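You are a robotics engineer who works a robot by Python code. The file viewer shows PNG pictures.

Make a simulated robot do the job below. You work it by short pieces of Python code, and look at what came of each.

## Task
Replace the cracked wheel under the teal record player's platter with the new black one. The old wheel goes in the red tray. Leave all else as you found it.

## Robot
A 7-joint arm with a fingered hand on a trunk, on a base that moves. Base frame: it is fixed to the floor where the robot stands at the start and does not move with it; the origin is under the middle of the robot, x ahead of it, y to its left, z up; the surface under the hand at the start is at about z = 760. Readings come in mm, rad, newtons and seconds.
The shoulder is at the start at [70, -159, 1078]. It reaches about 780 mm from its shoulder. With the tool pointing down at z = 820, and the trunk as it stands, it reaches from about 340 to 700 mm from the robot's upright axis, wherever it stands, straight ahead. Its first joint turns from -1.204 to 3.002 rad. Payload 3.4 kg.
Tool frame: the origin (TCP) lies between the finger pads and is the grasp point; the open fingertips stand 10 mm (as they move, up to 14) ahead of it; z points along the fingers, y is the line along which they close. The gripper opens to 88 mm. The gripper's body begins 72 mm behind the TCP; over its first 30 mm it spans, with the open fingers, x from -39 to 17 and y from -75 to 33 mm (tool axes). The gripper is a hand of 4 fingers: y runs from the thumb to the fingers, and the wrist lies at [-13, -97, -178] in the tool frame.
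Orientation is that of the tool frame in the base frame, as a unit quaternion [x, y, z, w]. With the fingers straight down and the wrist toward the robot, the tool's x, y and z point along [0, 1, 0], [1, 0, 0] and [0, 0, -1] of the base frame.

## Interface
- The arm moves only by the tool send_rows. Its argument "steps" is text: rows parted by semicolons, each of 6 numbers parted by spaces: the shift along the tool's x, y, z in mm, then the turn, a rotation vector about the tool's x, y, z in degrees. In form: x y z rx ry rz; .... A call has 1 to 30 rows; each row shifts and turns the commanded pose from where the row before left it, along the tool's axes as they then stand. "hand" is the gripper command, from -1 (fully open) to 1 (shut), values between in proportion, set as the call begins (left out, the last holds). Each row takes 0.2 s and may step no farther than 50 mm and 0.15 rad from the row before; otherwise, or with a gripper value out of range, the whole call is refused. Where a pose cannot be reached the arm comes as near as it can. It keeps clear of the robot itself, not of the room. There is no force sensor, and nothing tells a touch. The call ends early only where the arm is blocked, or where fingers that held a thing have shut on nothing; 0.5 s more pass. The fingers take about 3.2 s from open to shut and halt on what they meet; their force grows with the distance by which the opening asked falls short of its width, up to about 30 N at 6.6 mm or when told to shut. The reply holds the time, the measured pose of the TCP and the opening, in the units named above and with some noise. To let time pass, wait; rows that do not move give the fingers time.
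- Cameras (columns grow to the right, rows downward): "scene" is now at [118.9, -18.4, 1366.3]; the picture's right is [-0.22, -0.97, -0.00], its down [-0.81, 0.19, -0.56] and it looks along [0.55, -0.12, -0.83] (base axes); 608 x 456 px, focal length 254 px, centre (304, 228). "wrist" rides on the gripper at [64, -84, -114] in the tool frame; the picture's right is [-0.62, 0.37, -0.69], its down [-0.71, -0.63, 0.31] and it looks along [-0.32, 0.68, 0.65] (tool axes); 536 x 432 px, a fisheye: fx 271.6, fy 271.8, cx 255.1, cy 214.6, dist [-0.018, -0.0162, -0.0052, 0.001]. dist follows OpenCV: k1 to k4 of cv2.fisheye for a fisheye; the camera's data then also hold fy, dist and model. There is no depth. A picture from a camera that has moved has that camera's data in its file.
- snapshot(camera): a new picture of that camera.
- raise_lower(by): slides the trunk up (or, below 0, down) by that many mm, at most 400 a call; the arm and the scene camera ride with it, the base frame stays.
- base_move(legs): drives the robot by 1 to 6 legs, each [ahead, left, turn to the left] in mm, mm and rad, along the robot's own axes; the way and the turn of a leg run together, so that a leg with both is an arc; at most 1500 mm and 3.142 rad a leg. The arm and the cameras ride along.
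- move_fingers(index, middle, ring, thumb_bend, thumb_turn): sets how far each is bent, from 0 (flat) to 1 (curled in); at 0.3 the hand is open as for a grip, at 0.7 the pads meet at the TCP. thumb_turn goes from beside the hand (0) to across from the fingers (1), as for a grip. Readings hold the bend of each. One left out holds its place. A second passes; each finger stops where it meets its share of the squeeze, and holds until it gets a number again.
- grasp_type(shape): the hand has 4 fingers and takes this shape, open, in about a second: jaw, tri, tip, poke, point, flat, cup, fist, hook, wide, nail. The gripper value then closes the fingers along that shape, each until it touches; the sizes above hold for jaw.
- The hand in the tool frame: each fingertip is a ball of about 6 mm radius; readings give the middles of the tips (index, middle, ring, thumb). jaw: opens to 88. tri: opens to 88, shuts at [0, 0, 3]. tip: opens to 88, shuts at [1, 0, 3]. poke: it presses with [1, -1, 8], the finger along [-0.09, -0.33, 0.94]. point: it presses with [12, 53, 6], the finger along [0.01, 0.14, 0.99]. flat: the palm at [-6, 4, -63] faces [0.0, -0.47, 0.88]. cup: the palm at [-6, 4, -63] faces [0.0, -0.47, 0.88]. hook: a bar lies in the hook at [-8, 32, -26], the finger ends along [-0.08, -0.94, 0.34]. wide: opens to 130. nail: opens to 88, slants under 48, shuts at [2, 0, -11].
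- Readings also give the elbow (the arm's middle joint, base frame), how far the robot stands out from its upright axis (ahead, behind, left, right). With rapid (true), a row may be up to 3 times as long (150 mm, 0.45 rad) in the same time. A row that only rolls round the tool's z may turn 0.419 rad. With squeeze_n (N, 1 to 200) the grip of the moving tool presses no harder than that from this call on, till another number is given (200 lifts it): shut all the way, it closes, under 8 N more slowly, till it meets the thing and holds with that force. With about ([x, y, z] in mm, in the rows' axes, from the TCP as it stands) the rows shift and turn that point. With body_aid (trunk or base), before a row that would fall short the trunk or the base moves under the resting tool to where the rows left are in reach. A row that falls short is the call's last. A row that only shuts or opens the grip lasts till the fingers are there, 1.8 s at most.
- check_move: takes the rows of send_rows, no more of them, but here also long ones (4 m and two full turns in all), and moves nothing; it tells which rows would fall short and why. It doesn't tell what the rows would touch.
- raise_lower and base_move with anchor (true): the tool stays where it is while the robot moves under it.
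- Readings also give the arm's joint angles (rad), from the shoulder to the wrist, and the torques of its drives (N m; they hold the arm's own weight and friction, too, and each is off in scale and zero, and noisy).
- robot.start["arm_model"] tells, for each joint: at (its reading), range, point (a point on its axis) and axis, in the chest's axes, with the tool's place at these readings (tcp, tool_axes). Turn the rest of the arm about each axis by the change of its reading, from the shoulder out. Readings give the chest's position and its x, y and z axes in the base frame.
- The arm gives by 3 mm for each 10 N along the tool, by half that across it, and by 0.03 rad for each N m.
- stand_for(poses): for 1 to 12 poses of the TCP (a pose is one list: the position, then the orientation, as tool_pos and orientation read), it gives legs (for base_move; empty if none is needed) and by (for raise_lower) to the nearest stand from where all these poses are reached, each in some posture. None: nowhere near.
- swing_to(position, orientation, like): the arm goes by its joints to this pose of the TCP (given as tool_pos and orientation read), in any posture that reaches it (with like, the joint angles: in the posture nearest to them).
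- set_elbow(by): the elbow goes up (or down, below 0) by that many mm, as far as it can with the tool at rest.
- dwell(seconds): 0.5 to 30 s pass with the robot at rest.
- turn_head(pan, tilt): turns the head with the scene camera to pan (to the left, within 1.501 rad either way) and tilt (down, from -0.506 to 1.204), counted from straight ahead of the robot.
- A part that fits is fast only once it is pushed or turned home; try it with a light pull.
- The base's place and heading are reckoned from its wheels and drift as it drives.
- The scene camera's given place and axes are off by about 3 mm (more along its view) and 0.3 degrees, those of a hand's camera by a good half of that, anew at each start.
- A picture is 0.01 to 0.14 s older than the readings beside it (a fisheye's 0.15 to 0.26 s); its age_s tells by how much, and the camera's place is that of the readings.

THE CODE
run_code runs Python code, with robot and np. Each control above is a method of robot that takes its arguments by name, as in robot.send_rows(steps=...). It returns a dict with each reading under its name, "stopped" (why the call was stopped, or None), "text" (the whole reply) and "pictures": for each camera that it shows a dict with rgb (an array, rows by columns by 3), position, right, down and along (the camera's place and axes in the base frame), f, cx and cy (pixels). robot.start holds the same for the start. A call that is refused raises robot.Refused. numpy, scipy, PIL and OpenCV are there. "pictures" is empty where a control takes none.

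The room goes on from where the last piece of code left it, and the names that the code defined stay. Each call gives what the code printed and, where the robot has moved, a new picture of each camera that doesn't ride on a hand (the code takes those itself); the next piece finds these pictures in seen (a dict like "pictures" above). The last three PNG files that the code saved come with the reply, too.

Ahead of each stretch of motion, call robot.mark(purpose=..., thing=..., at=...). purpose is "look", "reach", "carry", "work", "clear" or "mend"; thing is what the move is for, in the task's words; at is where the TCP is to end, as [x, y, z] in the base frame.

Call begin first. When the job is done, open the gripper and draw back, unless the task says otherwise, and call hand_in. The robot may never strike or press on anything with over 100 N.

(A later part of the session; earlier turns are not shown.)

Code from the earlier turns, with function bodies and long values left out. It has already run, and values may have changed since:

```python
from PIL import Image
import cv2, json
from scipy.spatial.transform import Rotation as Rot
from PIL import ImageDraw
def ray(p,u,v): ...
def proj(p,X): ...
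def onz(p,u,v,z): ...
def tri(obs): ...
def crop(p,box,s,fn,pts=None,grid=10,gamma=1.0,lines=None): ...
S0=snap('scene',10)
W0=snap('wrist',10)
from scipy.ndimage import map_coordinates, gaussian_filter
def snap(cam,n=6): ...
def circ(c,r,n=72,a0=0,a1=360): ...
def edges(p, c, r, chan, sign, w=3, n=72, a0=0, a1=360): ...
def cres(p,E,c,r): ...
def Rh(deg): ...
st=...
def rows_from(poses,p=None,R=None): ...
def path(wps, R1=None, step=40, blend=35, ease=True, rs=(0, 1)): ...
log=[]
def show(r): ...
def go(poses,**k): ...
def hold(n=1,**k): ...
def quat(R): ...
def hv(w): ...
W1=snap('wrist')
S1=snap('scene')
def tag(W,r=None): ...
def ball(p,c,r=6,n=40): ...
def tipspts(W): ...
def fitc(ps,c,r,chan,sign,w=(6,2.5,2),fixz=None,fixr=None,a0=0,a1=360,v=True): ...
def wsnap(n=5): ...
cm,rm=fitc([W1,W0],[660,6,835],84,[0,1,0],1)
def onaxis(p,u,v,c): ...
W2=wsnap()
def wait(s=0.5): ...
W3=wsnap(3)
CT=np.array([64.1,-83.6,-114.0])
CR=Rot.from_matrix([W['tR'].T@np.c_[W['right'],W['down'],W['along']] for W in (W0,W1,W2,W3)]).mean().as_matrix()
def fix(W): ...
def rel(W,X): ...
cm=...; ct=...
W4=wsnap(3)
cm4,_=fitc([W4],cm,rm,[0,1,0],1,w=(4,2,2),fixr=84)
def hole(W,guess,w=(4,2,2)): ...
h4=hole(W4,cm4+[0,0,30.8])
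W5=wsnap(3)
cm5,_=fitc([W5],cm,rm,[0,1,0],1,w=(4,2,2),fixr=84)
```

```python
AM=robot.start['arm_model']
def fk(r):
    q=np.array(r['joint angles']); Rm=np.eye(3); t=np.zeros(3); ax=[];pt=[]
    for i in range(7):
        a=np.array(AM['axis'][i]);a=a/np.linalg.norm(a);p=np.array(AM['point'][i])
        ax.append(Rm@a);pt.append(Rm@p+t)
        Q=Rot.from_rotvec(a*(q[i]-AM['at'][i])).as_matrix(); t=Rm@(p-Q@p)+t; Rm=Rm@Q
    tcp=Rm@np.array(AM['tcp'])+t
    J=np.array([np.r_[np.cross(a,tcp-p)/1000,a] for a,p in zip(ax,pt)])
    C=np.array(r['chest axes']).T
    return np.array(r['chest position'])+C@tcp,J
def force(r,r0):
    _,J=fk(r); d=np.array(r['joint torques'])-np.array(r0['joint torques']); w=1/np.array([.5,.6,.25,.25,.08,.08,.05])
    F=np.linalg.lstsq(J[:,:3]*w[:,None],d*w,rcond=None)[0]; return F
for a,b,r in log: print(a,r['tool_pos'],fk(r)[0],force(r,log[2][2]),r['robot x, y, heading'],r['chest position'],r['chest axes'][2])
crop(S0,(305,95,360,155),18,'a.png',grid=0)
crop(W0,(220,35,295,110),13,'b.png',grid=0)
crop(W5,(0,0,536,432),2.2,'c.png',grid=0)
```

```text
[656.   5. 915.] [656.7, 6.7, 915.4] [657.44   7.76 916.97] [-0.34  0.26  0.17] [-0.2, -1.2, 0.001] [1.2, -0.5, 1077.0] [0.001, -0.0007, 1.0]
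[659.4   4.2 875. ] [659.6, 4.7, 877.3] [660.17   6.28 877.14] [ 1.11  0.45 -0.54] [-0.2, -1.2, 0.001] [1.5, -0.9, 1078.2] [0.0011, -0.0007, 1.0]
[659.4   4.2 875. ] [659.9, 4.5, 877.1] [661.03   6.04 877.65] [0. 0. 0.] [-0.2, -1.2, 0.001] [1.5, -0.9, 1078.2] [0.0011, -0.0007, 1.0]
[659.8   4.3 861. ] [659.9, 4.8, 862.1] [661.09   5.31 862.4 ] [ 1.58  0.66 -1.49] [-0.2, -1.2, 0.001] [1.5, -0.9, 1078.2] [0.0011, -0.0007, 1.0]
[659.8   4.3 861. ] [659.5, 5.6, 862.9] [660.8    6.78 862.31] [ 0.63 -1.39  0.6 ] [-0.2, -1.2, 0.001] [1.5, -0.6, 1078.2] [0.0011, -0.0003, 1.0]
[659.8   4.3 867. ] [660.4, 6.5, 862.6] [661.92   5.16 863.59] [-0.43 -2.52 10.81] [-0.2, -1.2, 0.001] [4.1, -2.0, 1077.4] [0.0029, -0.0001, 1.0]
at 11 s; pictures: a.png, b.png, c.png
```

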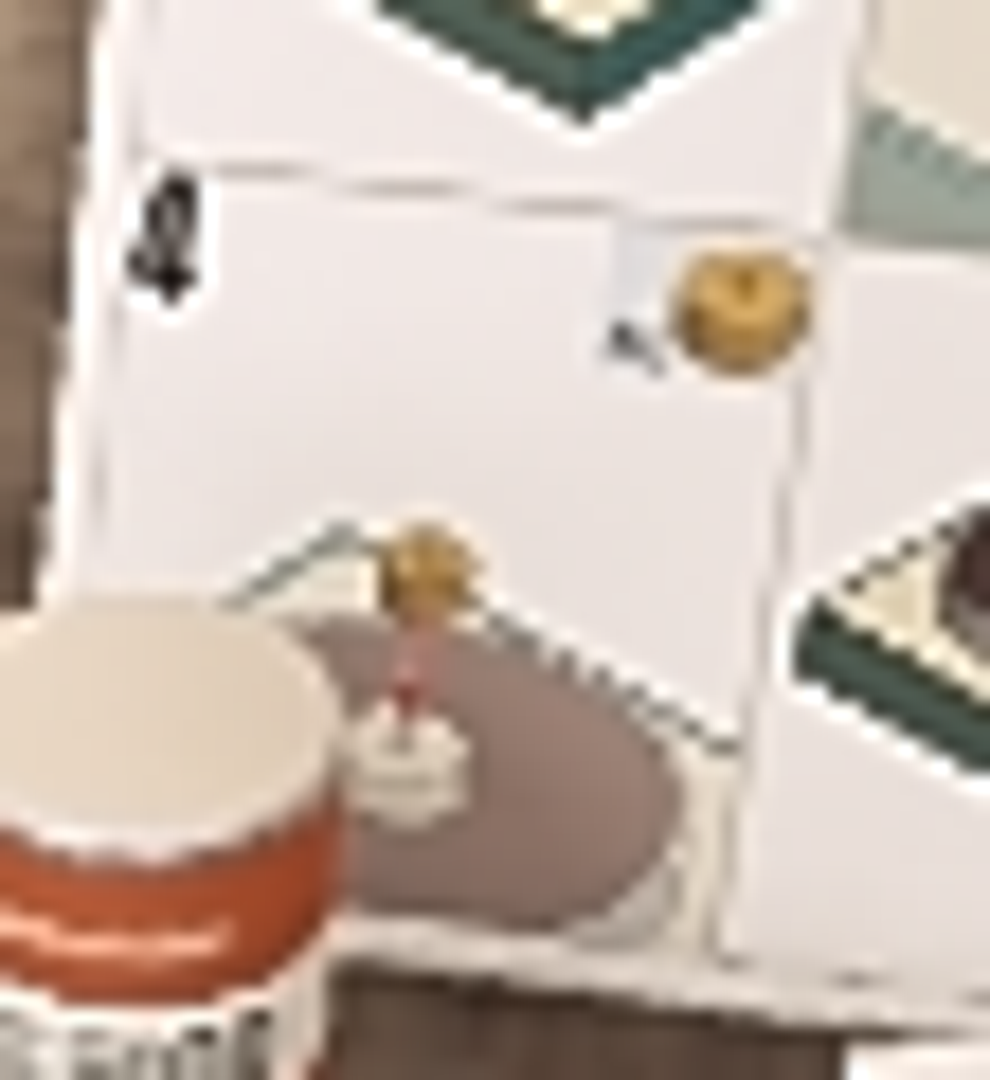

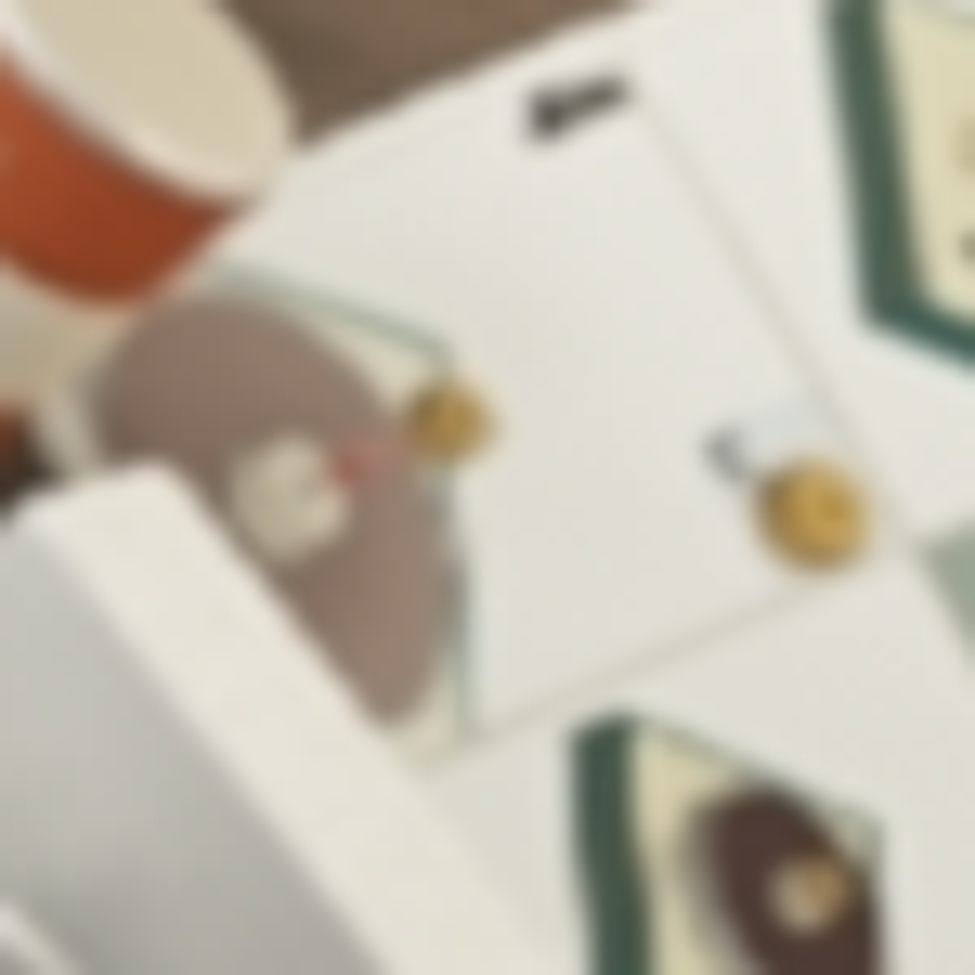

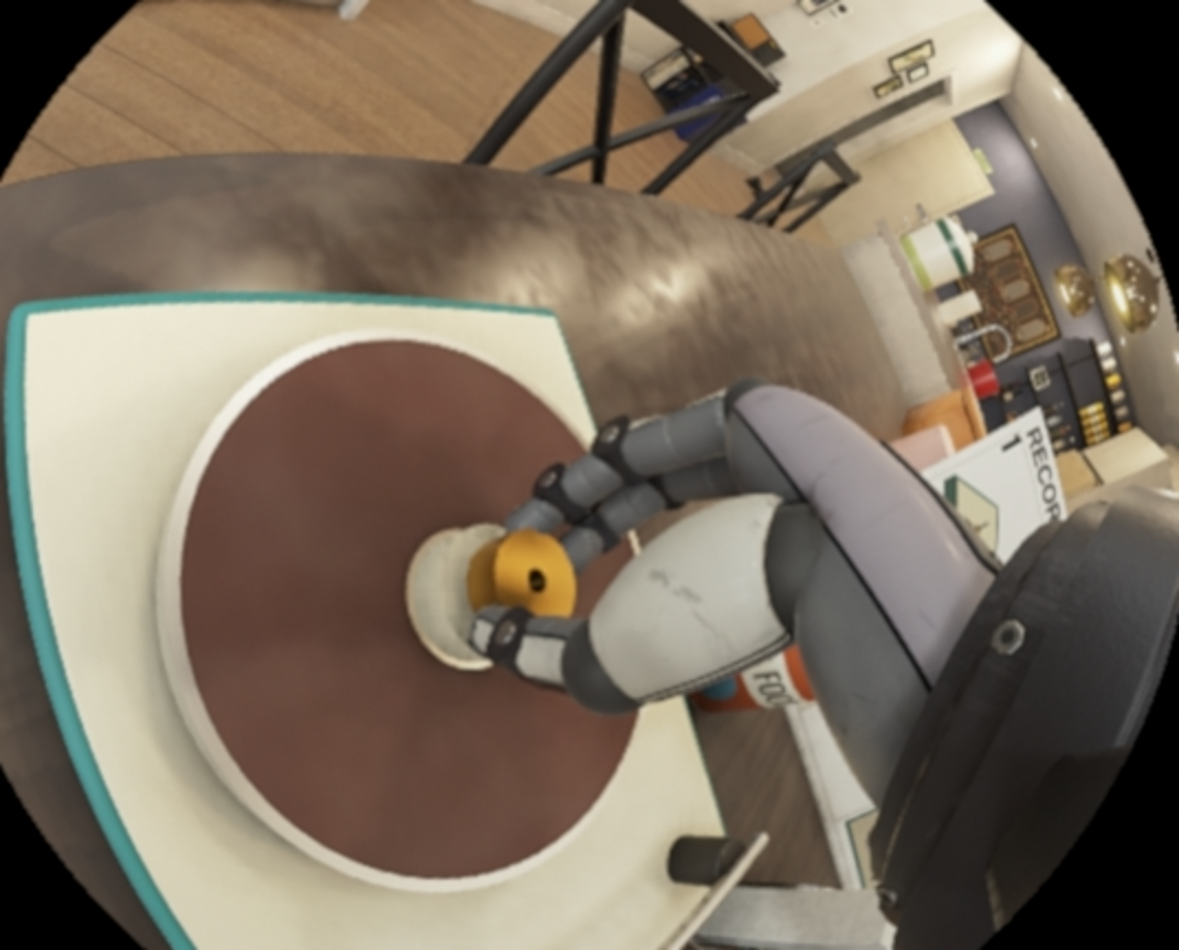

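```python
r_free=log[2][2]
robot.mark(purpose='work',thing='brass cap: pull it off the spindle',at=[660,5,872])
r=go(path([(659.6,4.1,871.0)],step=2)+[((659.6,4.1,871.0),st['R'])],hand=1,squeeze_n=26)
print(force(r,r_free))
W6=wsnap(3)
cm6,_=fitc([W6],cm,rm,[0,1,0],1,w=(4,2,2),fixr=84); print(rel(W6,cm6))
print(hole(W6,W6['tp']+W6['tR']@rel(W4,h4[0])))
crop(W6,(160,190,310,340),7,'a.png',pts=np.r_[tipspts(W6),proj(W6,circ(cm6+[0,0,30.8],14))])
```

```text
t 11.6 stopped None | pos [660.9, 5.1, 863.5] cmd [659.6   4.1 871. ] | rot err [-0.    0.32 -0.  ] | w 15.3
  tips [[8.4, 14.4, 3.4], [-6.1, 14.9, 3.2], [-20.9, -2.1, -54.2], [1.2, -16.2, 2.2]] bend [0.62, 0.62, 1.0, 0.6, 1.0]
  q [1.794, 0.201, 1.045, 1.124, -1.745, -0.864, 1.101] tau [24.89, 1.84, 9.36, -5.98, -1.5, 0.64, 0.1] chest [4.1, -0.1, 1077.7]
[-0.3  -2.16 18.05]
fit [661.2    4.17 833.5 ] 84 med res 0.1 68
[-0.96  0.44 29.99]
(array([659.64,   5.39, 866.25]), array([242.02, 263.98]))
at 12 s; pictures: scene, a.png
```

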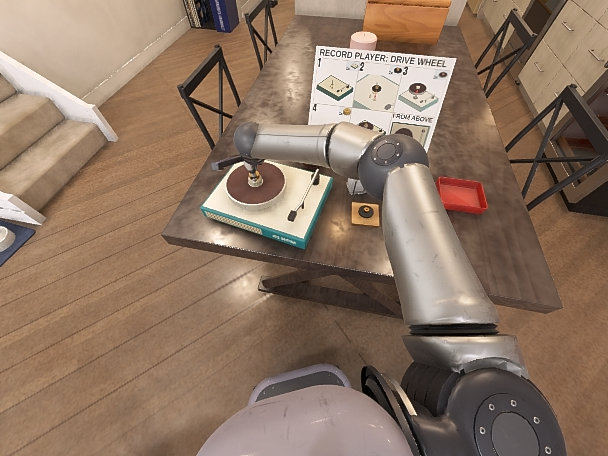

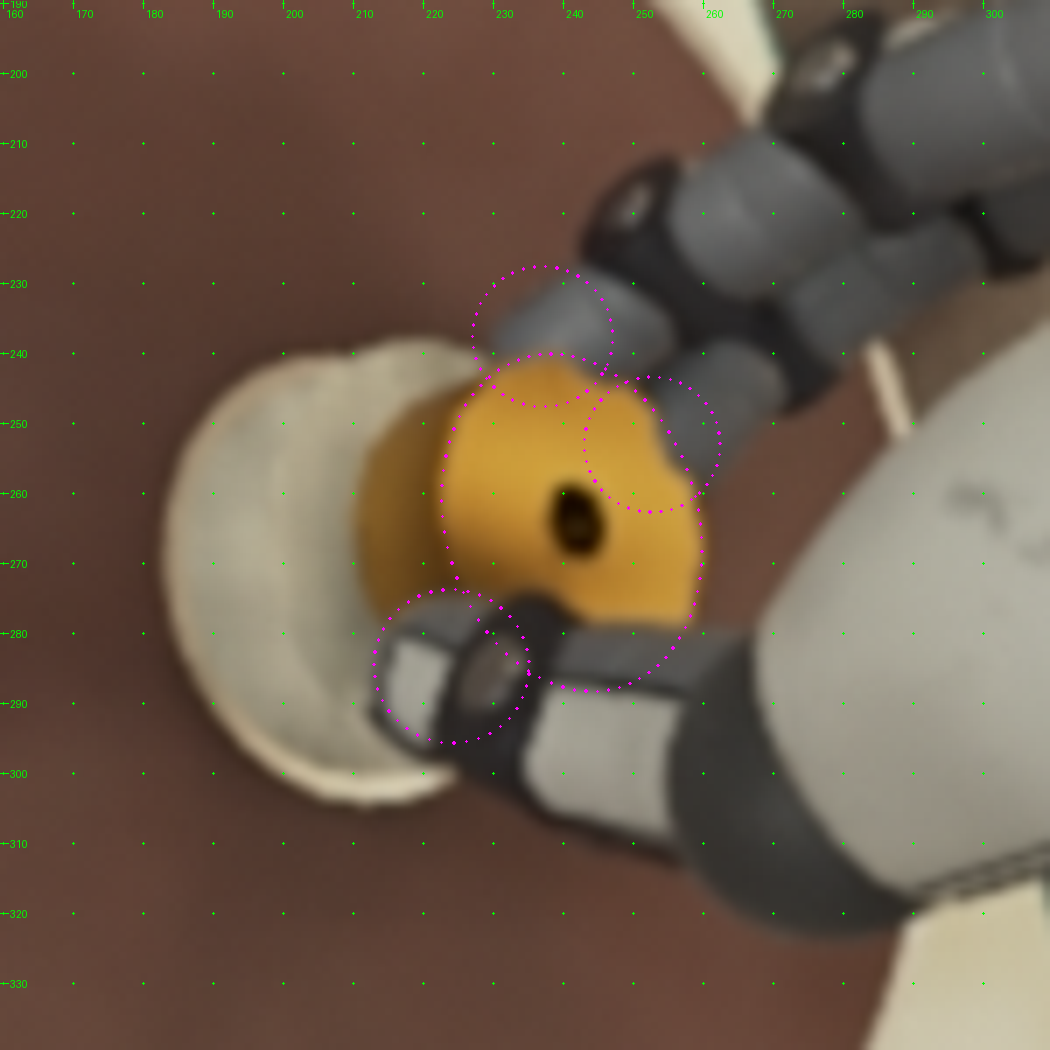

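```python
def wrench(r,r0):
    _,J=fk(r); d=np.array(r['joint torques'])-np.array(r0['joint torques']); w=1/np.array([.5,.6,.25,.25,.08,.08,.05])
    return np.linalg.lstsq(J[:,[0,1,2,5]]*w[:,None],d*w,rcond=None)[0]
robot.mark(purpose='work',thing='brass cap: ease it with a small turn',at=[660,5,864])
P=np.array([659.7,4.2,864.5])
r=go([((659.6,4.1,867.5),Rh(0)),(P,Rh(1))]+[(P,Rh(a)) for a in (4,8,12,12)])
print(wrench(r,r_free))
W7=wsnap(3)
cm7,_=fitc([W7],cm,rm,[0,1,0],1,w=(4,2,2),fixr=84); print(rel(W7,cm7))
print(hole(W7,W7['tp']+W7['tR']@rel(W4,h4[0])))
crop(W7,(160,190,310,340),7,'a.png',pts=np.r_[proj(W7,circ(cm7+[0,0,30.8],14))])
```

```text
t 13.2 stopped None | pos [660.2, 5.1, 862.9] cmd [659.7   4.2 864.5] | rot err [ 0.02 -0.16 -0.39] | w 14.8
  tips [[6.8, 13.7, 4.6], [-7.5, 12.8, 2.8], [-20.9, -2.1, -54.2], [5.3, -17.6, 1.6]] bend [0.62, 0.64, 1.0, 0.61, 0.99]
  q [1.773, 0.25, 1.072, 1.127, -1.679, -0.759, 0.838] tau [18.64, 0.59, 7.65, -3.61, -0.6, 0.74, -0.09] chest [2.8, -0.6, 1077.8]
[-0.3  -0.01  7.89  0.13]
fit [659.86   5.55 833.32] 84 med res 0.1 68
[ 0.59 -0.34 29.58]
(array([658.4 ,   6.39, 865.65]), array([240.35, 262.71]))
at 13 s; pictures: scene, a.png
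```

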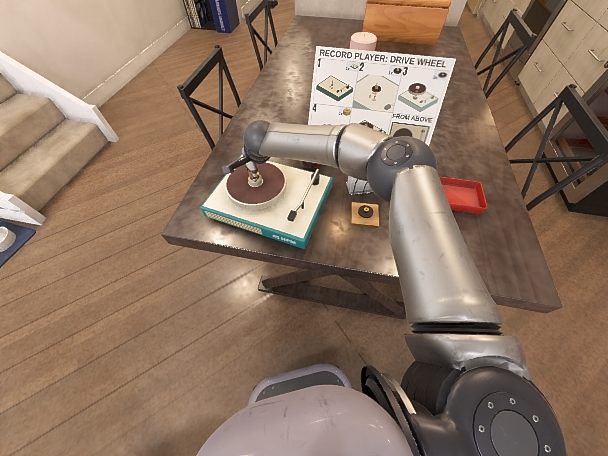

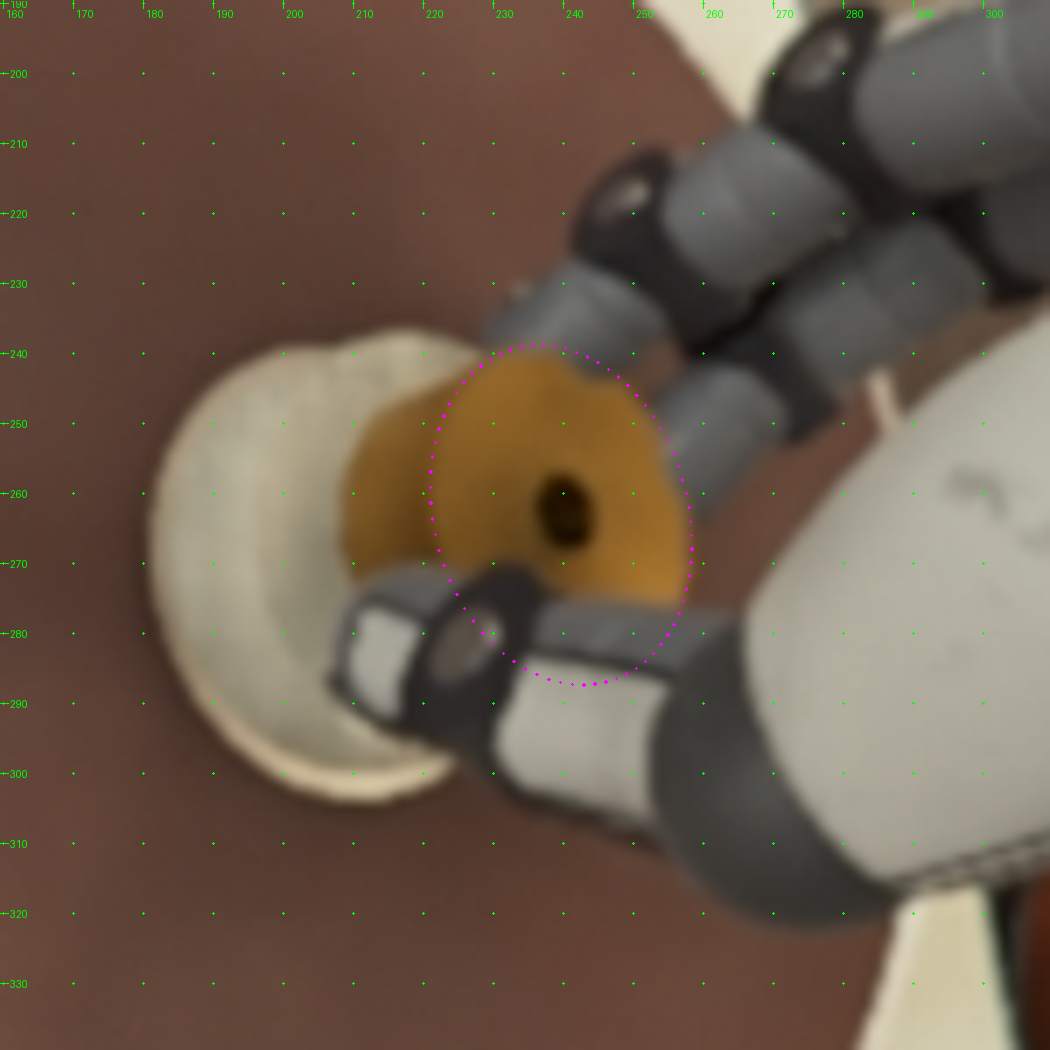

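```python
robot.mark(purpose='work',thing='brass cap: pull it off the spindle',at=[660,5,877])
r=go([(P,Rh(7)),(P,Rh(2)),((659.6,4.1,868),Rh(0)),((659.5,4.1,872),Rh(0)),((659.4,4.1,876),Rh(0)),((659.4,4.1,876),Rh(0))])
print(wrench(r,r_free))
W8=wsnap(3)
cm8,_=fitc([W8],cm,rm,[0,1,0],1,w=(4,2,2),fixr=84); print(rel(W8,cm8))
crop(W8,(160,190,310,340),7,'a.png',pts=np.r_[proj(W8,circ(cm8+[0,0,30.8],14))])
print(hole(W8,W8['tp']+W8['tR']@np.array([-.5,0,0.]),w=(5,2,2)))
```

```text
t 15.5 stopped stopped in row 6: the held thing left the tool; the commanded pose is now the measured one | pos [659.6, 5.3, 877.7] cmd [659.4   4.1 876. ] | rot err [ 0.08 -0.08  0.  ] | w 0.0
  tips [[7.7, 5.2, 2.7], [-7.2, 6.0, 4.4], [-20.2, -5.8, -47.1], [0.3, -6.3, 1.8]] bend [0.7, 0.7, 0.95, 0.7, 1.0]
  q [1.806, 0.202, 1.065, 1.117, -1.735, -0.883, 1.08] tau [14.01, -0.73, 5.11, -2.5, -0.22, 0.23, -0.04] chest [1.6, -0.3, 1077.4]
time_s: 15.5
tool_pos: [659.6, 5.3, 877.7]
orientation: [0.707, 0.707, 0.001, 0.0]
width: 0.0
shape: tri
bend: [0.7, 0.7, 0.95, 0.7, 1.0]
fingertips: [[7.7, 5.2, 2.7], [-7.2, 6.0, 4.4], [-20.2, -5.8, -47.1], [0.3, -6.3, 1.8]]
joint angles: [1.806, 0.202, 1.065, 1.117, -1.735, -0.883, 1.08]
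joint torques: [14.01, -0.73, 5.11, -2.5, -0.22, 0.23, -0.04]
elbow: [345.7, -190.7, 1129.2]
joints allow a turn about the tool's z of: [0.873, -1.222]
trunk travel left (down, up): [-700.0, 140.0]
robot x, y, heading: [-0.2, -1.2, 0.001]
stands out: [700.0, 225.0, 222.0, 269.0]
chest position: [1.6, -0.3, 1077.4]
chest axes: [[1.0, -0.0001, -0.0009], [0.0001, 1.0, 0.0007], [0.0009, -0.0007, 1.0]]
head pan, tilt: [-0.225, 0.976]
stopped in row 6: the held thing left the tool; the commanded pose is now the measured one
[ 0.39  0.59 -0.73  0.01]
fit [658.94   5.66 833.73] 84 med res 0.09 70
[ 0.29 -0.66 43.97]
(array([658.64,   5.05, 877.7 ]), array([239.65, 265.04]))
at 15 s; pictures: scene, a.png
```

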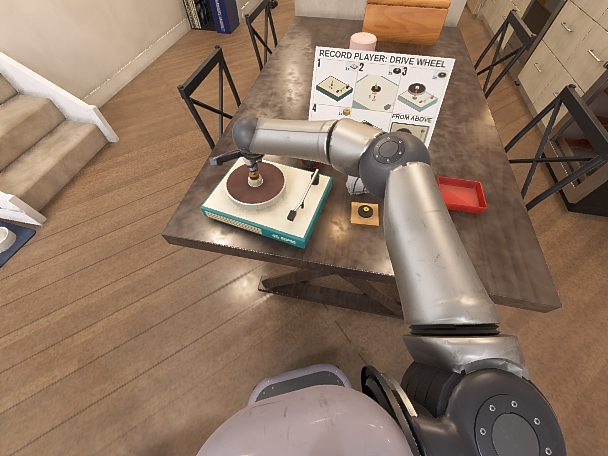

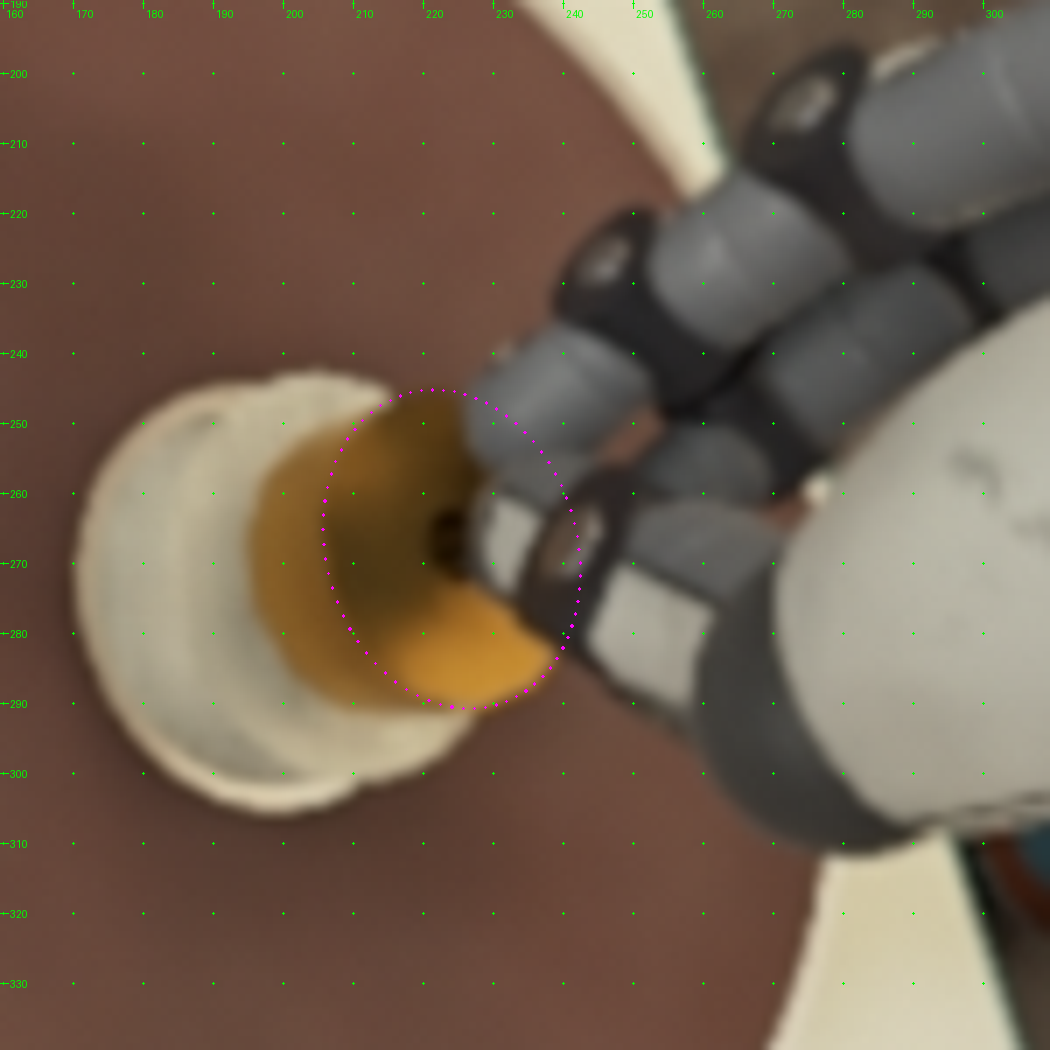

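```python
st['p']=np.array(r['tool_pos'],float); st['R']=Rot.from_quat(r['orientation']).as_matrix()
cm1,_=fitc([W1],cm,rm,[0,1,0],1,w=(4,2,2),fixr=84,v=False); cm3,_=fitc([W3],cm,rm,[0,1,0],1,w=(4,2,2),fixr=84,v=False)
def rect(W,c,half=22,s=8):
    g=np.arange(-half,half,1/s);X,Y=np.meshgrid(c[0]-g,c[1]-g,indexing='ij')
    uv=proj(W,np.c_[X.ravel(),Y.ravel(),np.full(X.size,c[2])])
    return cv2.remap(W['rgb'].astype('f4'),uv[:,0].reshape(X.shape).astype('f4'),uv[:,1].reshape(X.shape).astype('f4'),cv2.INTER_CUBIC)
L=[(W1,cm1),(W3,cm3),(W4,cm4),(W5,cm5),(W6,cm6),(W7,cm7),(W8,cm8)]
im=Image.new('RGB',(1100,900),'white');d=ImageDraw.Draw(im)
for i,(W,c) in enumerate(L):
    cb=c+[0,0,18.8]
    E=edges(W,cb,14,[0,0,1],1,w=2.5,n=120,a0=70,a1=220)
    X=np.array([onz(W,u,v,cb[2]) for u,v,g in E])-cb; a=np.degrees(np.arctan2(X[:,1],X[:,0]))%360; rr=np.hypot(X[:,0],X[:,1])
    d.line([(0,60+i*120),(1100,60+i*120)],fill='gray')
    for x,y in zip(a,rr): d.ellipse([(x-70)*7-2,60+i*120-(y-14)*80-2,(x-70)*7+2,60+i*120-(y-14)*80+2],fill='red' if i%2 else 'blue')
im.save('a.png')
Image.fromarray(np.clip(np.vstack([np.hstack([rect(W,c+[0,0,30.8]) for W,c in L[:3]]),np.hstack([rect(W,c+[0,0,30.8]) for W,c in L[4:]])]),0,255).astype('u1')).save('b.png')
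a=S0['rgb'][45:160,305:455]; red=np.clip((a[...,0]-a[...,1]-0.5*abs(a[...,1]-a[...,2]))*4,0,255)
Image.fromarray(red.astype('u1')).resize((1200,920),Image.BICUBIC).save('c.png')
```

```text
at 15 s; pictures: a.png, b.png, c.png
```

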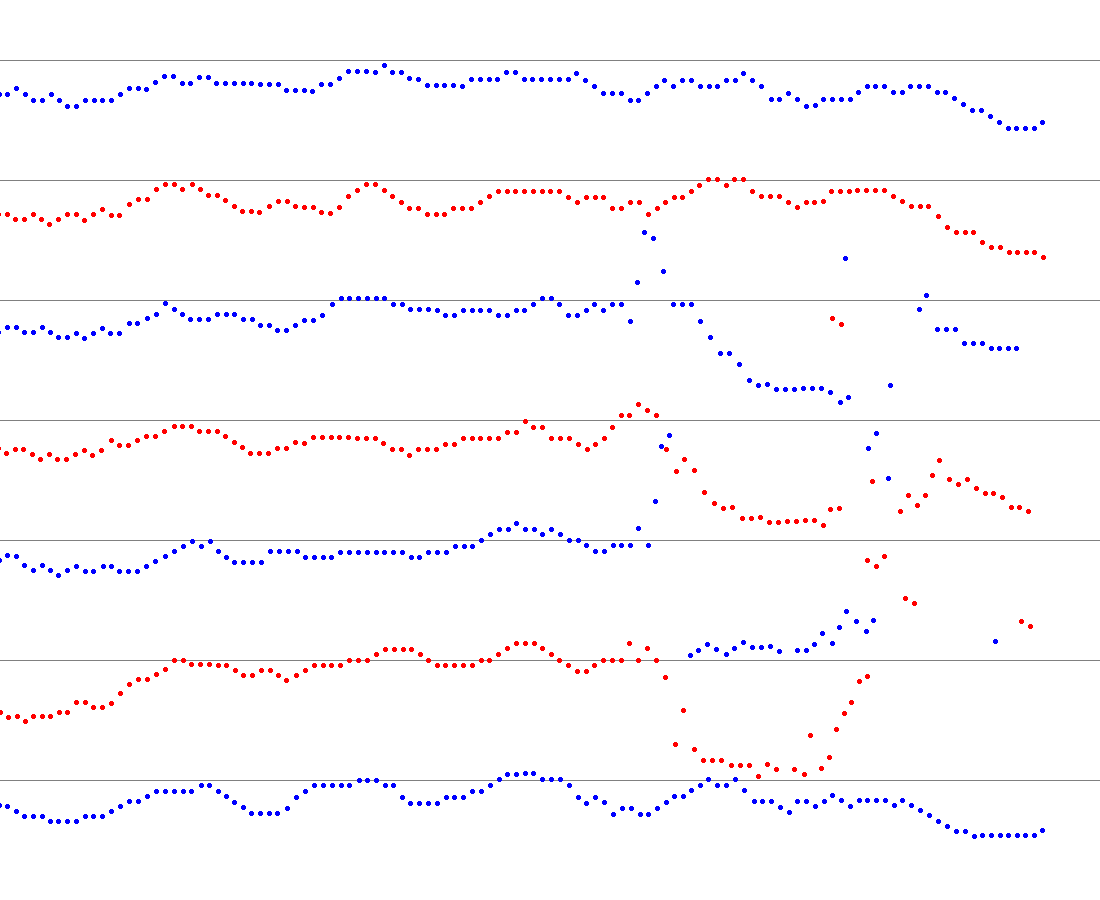

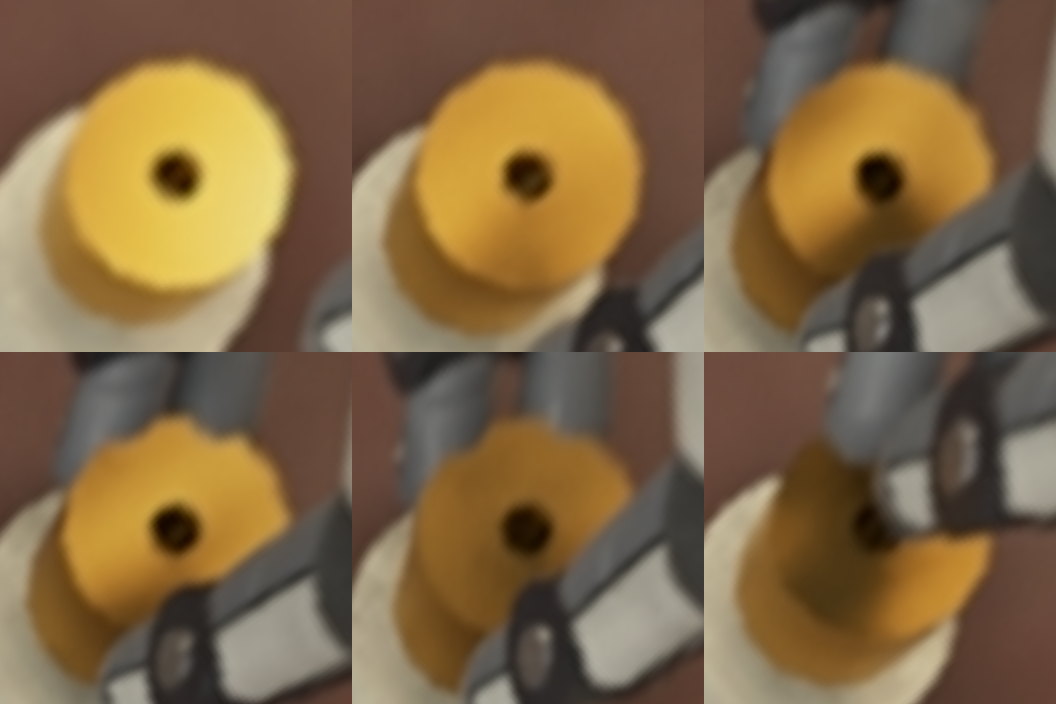

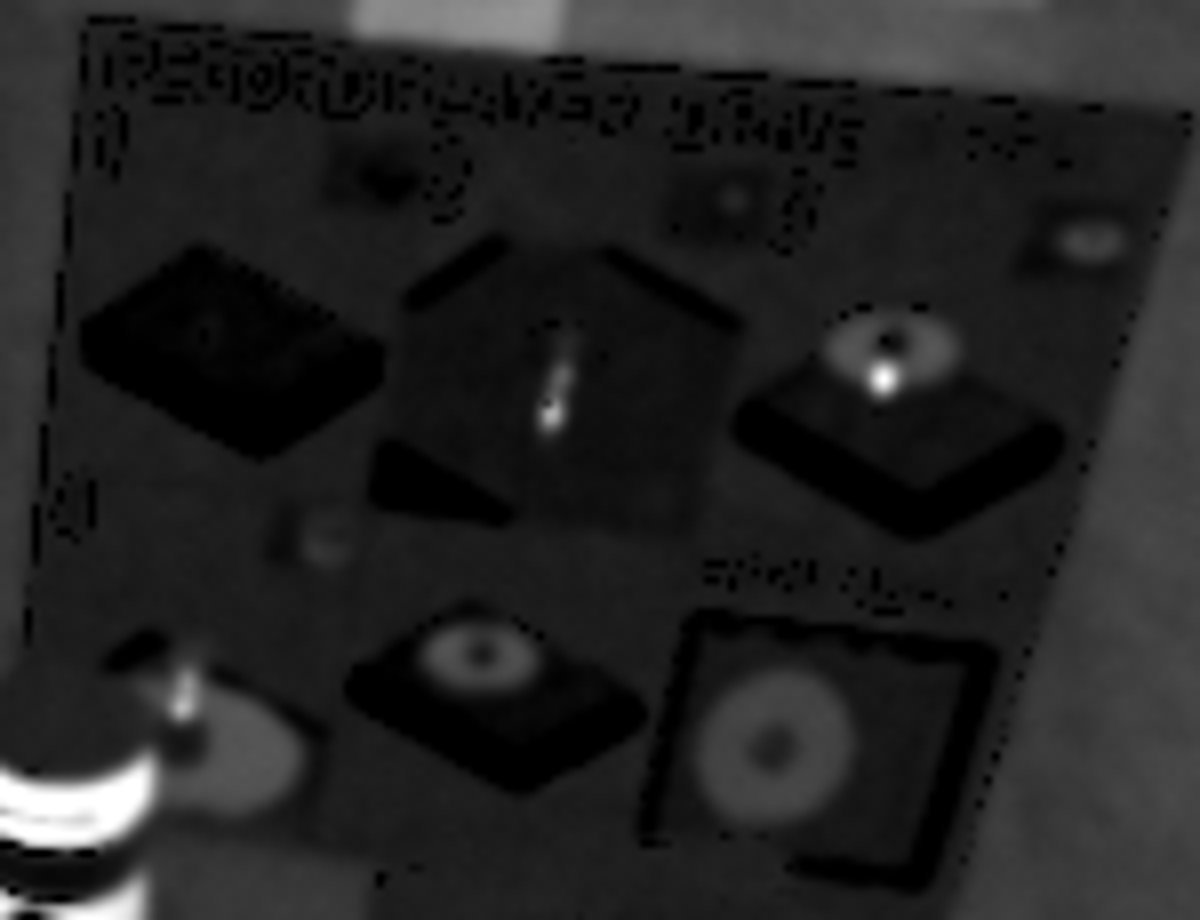

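```python
robot.mark(purpose='mend',thing='brass cap: grip it again, deeper',at=[660,5,860.5])
r=hold(1,hand=hv(42))
r=go(path([(659.9,4.3,859.3)],Rh(0),step=9)+[((659.9,4.3,859.3),Rh(0))])
W9=wsnap(3)
cm9,_=fitc([W9],cm,rm,[0,1,0],1,w=(4,2,2),fixr=84); print(rel(W9,cm9),wrench(r,r_free))
crop(W9,(160,190,310,340),7,'a.png',pts=np.r_[tipspts(W9),proj(W9,circ(cm9+[0,0,30.8],14))])
```

```text
t 17.3 stopped None | pos [662.4, 3.6, 877.2] cmd [659.6   5.3 877.7] | rot err [0. 0. 0.] | w 41.7
  tips [[6.3, 27.5, 4.2], [-6.6, 27.6, 3.1], [-20.4, -6.3, -45.4], [0.5, -28.0, 3.2]] bend [0.51, 0.51, 0.95, 0.51, 1.0]
  q [1.806, 0.202, 1.065, 1.112, -1.731, -0.883, 1.073] tau [14.42, -1.01, 5.31, -2.67, -0.22, 0.16, -0.07] chest [1.8, -0.2, 1077.3]
t 18.5 stopped None | pos [661.7, 3.4, 860.0] cmd [659.9   4.3 859.3] | rot err [ 0.08 -0.08  0.  ] | w 41.7
  tips [[6.3, 27.5, 4.2], [-6.6, 27.6, 3.1], [-20.4, -6.3, -45.4], [0.5, -28.0, 3.2]] bend [0.51, 0.51, 0.95, 0.51, 1.0]
  q [1.778, 0.194, 1.042, 1.101, -1.749, -0.852, 1.096] tau [14.18, -1.09, 5.21, -2.76, -0.2, 0.12, -0.06] chest [1.8, -0.2, 1077.3]
fit [660.87   5.01 833.88] 84 med res 0.1 69
[ 1.62 -0.84 26.12] [-0.31  0.13  0.05  0.  ]
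at 19 s; pictures: scene, a.png
```

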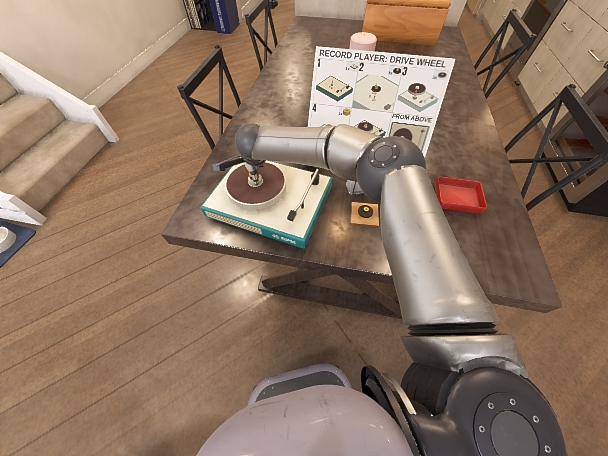

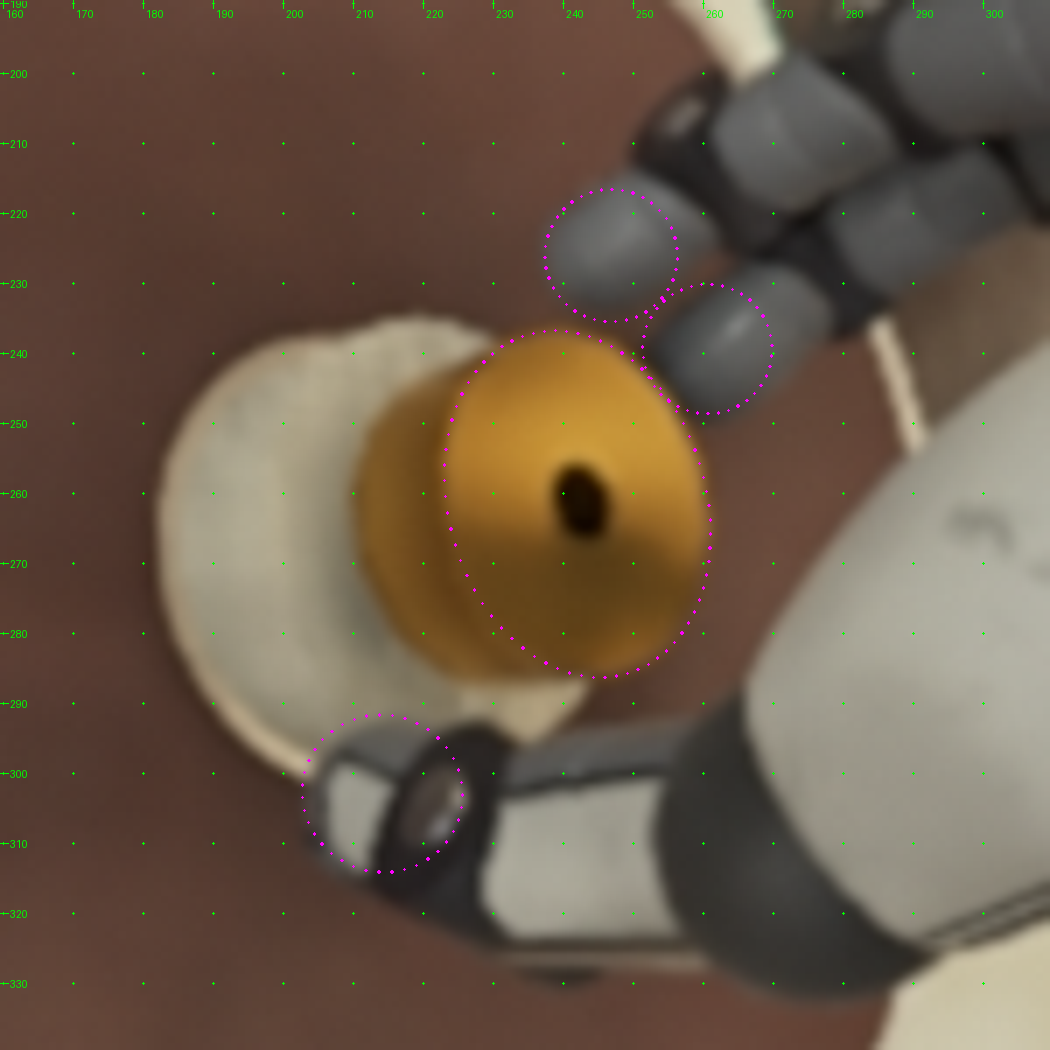

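```python
st['p']=np.array([661.1,2.7,859.0])
robot.mark(purpose='mend',thing='brass cap: grip it again, deeper',at=[660.3,5,860.2])
r=go([((660.1,4.1,859.0),Rh(0))]*2,hand=1,squeeze_n=200)
W10=wsnap(3)
cm10,_=fitc([W10],cm,rm,[0,1,0],1,w=(4,2,2),fixr=84); print(rel(W10,cm10),wrench(r,r_free))
crop(W10,(160,190,310,340),7,'a.png',pts=np.r_[tipspts(W10),proj(W10,circ(cm10+[0,0,30.8],14))])
```

```text
t 19.5 stopped None | pos [660.8, 4.6, 859.4] cmd [660.1   4.1 859. ] | rot err [ 0.08 -0.08  0.  ] | w 18.8
  tips [[7.9, 16.5, 3.8], [-7.4, 15.1, 4.6], [-20.4, -6.3, -45.4], [0.3, -19.2, 3.0]] bend [0.6, 0.61, 0.95, 0.6, 1.0]
  q [1.78, 0.192, 1.04, 1.105, -1.749, -0.852, 1.1] tau [14.5, -1.09, 4.89, -2.32, -0.17, 0.0, -0.06] chest [1.9, -0.2, 1077.4]
fit [660.55   4.99 833.29] 84 med res 0.11 68
[ 0.32 -0.25 26.11] [-1.21 -0.24  0.1   0.  ]
at 20 s; pictures: scene, a.png
```

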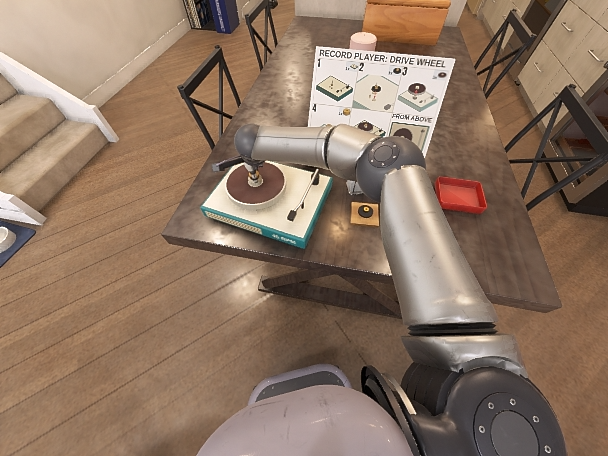

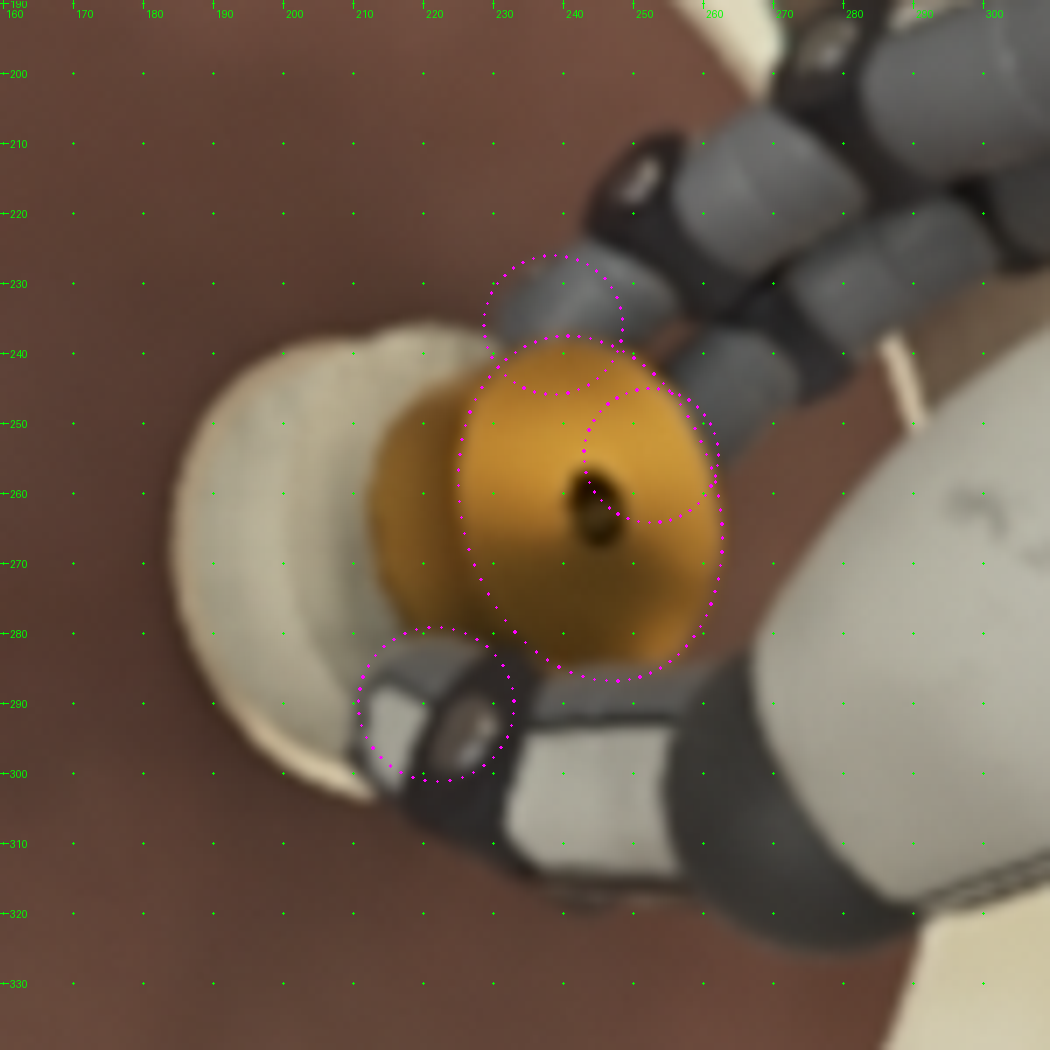

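```python
robot.mark(purpose='work',thing='brass cap: pull it off the spindle',at=[660,5,878])
r=go([((660.1,4.1,859.0),Rh(0)),((660.0,4.1,863.0),Rh(0)),((659.9,4.1,868.0),Rh(0)),((659.8,4.1,873.0),Rh(0)),((659.7,4.1,877.0),Rh(0))])
W11=wsnap(3)
cm11,_=fitc([W11],cm,rm,[0,1,0],1,w=(6,2,2),fixr=84); print(rel(W11,cm11),wrench(r,r_free))
crop(W11,(160,190,310,340),7,'a.png',pts=np.r_[tipspts(W11),proj(W11,circ(cm11+[0,0,30.8],14))])
```

```text
t 21.5 stopped stopped in row 5: the held thing left the tool; the commanded pose is now the measured one | pos [659.3, 4.3, 878.6] cmd [659.7   4.1 877. ] | rot err [ 0.08 -0.08  0.  ] | w 0.1
  tips [[6.6, 5.1, 4.0], [-7.6, 5.0, 2.6], [-20.9, -5.9, -46.9], [-0.3, -5.3, 2.4]] bend [0.67, 0.7, 0.96, 0.7, 1.0]
  q [1.817, 0.199, 1.049, 1.119, -1.721, -0.876, 1.082] tau [14.19, -0.46, 4.89, -2.84, -0.23, 0.16, -0.06] chest [1.6, -0.2, 1077.4]
time_s: 21.5
tool_pos: [659.3, 4.3, 878.6]
orientation: [0.707, 0.707, 0.001, 0.0]
width: 0.1
shape: tri
bend: [0.67, 0.7, 0.96, 0.7, 1.0]
fingertips: [[6.6, 5.1, 4.0], [-7.6, 5.0, 2.6], [-20.9, -5.9, -46.9], [-0.3, -5.3, 2.4]]
joint angles: [1.817, 0.199, 1.049, 1.119, -1.721, -0.876, 1.082]
joint torques: [14.19, -0.46, 4.89, -2.84, -0.23, 0.16, -0.06]
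elbow: [343.5, -191.6, 1131.3]
joints allow a turn about the tool's z of: [0.873, -1.222]
trunk travel left (down, up): [-700.0, 140.0]
robot x, y, heading: [-0.2, -1.2, 0.001]
stands out: [699.0, 225.0, 222.0, 268.0]
chest position: [1.6, -0.2, 1077.4]
chest axes: [[1.0, 0.0, -0.0009], [0.0, 1.0, 0.0006], [0.0009, -0.0006, 1.0]]
head pan, tilt: [-0.225, 0.976]
stopped in row 5: the held thing left the tool; the commanded pose is now the measured one
fit [658.89   4.19 833.83] 84 med res 0.1 72
[-0.23 -0.32 44.77] [ 0.49  0.07 -0.64  0.  ]
at 22 s; pictures: scene, a.png
```

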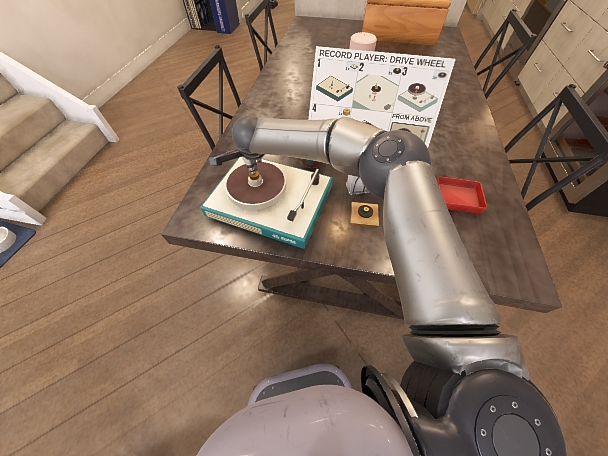

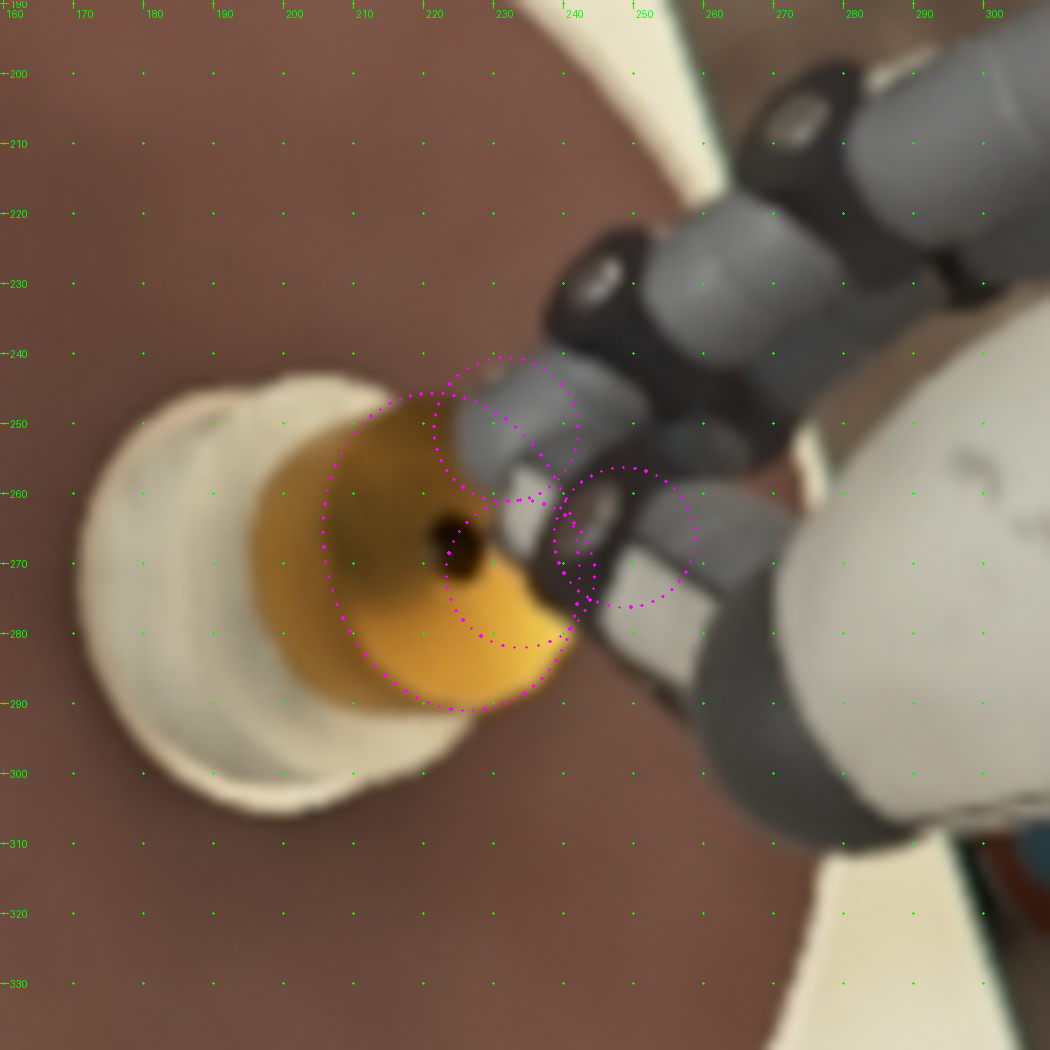

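```python
def orth(W,c0,z,x0,x1,y0,y1,s=2):
    # ortho view, camera placed relative to the platter's centre
    Wc=dict(W);Wc['position']=W['position']-c0+np.array([660.2,4.8,833.8])
    X,Y=np.meshgrid(np.arange(x1,x0,-1/s),np.arange(y1,y0,-1/s),indexing='ij')
    uv=proj(Wc,np.c_[X.ravel(),Y.ravel(),np.full(X.size,z)])
    return cv2.remap(W['rgb'].astype('f4'),uv[:,0].reshape(X.shape).astype('f4'),uv[:,1].reshape(X.shape).astype('f4'),cv2.INTER_CUBIC)
A=orth(W3,cm3,758,560,950,-50,330,3);B=orth(W11,cm11,758,560,950,-50,330,3)
Image.fromarray(np.clip(128+4*(A/A.mean((0,1))-B/B.mean((0,1)))*128,0,255).astype('u1')).save('a.png')
S2=snap('scene',8)
def shift(a,b,box):
    f=lambda p:gaussian_filter(p['rgb'].mean(2),1.0)[box[1]:box[3],box[0]:box[2]].astype('f4')
    M=np.eye(2,3,dtype='f4');return cv2.findTransformECC(f(a),f(b),M,cv2.MOTION_TRANSLATION)[1][:,2]
for n,b in dict(pl1=(195,195,235,225),pl2=(280,205,320,252),blk=(344,196,384,230),tab=(155,220,190,250)).items(): print(n,shift(S1,S2,b))
crop(S2,(230,140,285,200),16,'b.png',grid=0)
crop(S2,(305,45,458,125),8,'c.png',grid=0)
```

```text
pl1 [-0.02  0.06]
pl2 [0.   0.08]
blk [-0.07  0.08]
tab [0.08 0.05]
at 22 s; pictures: a.png, b.png, c.png
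```

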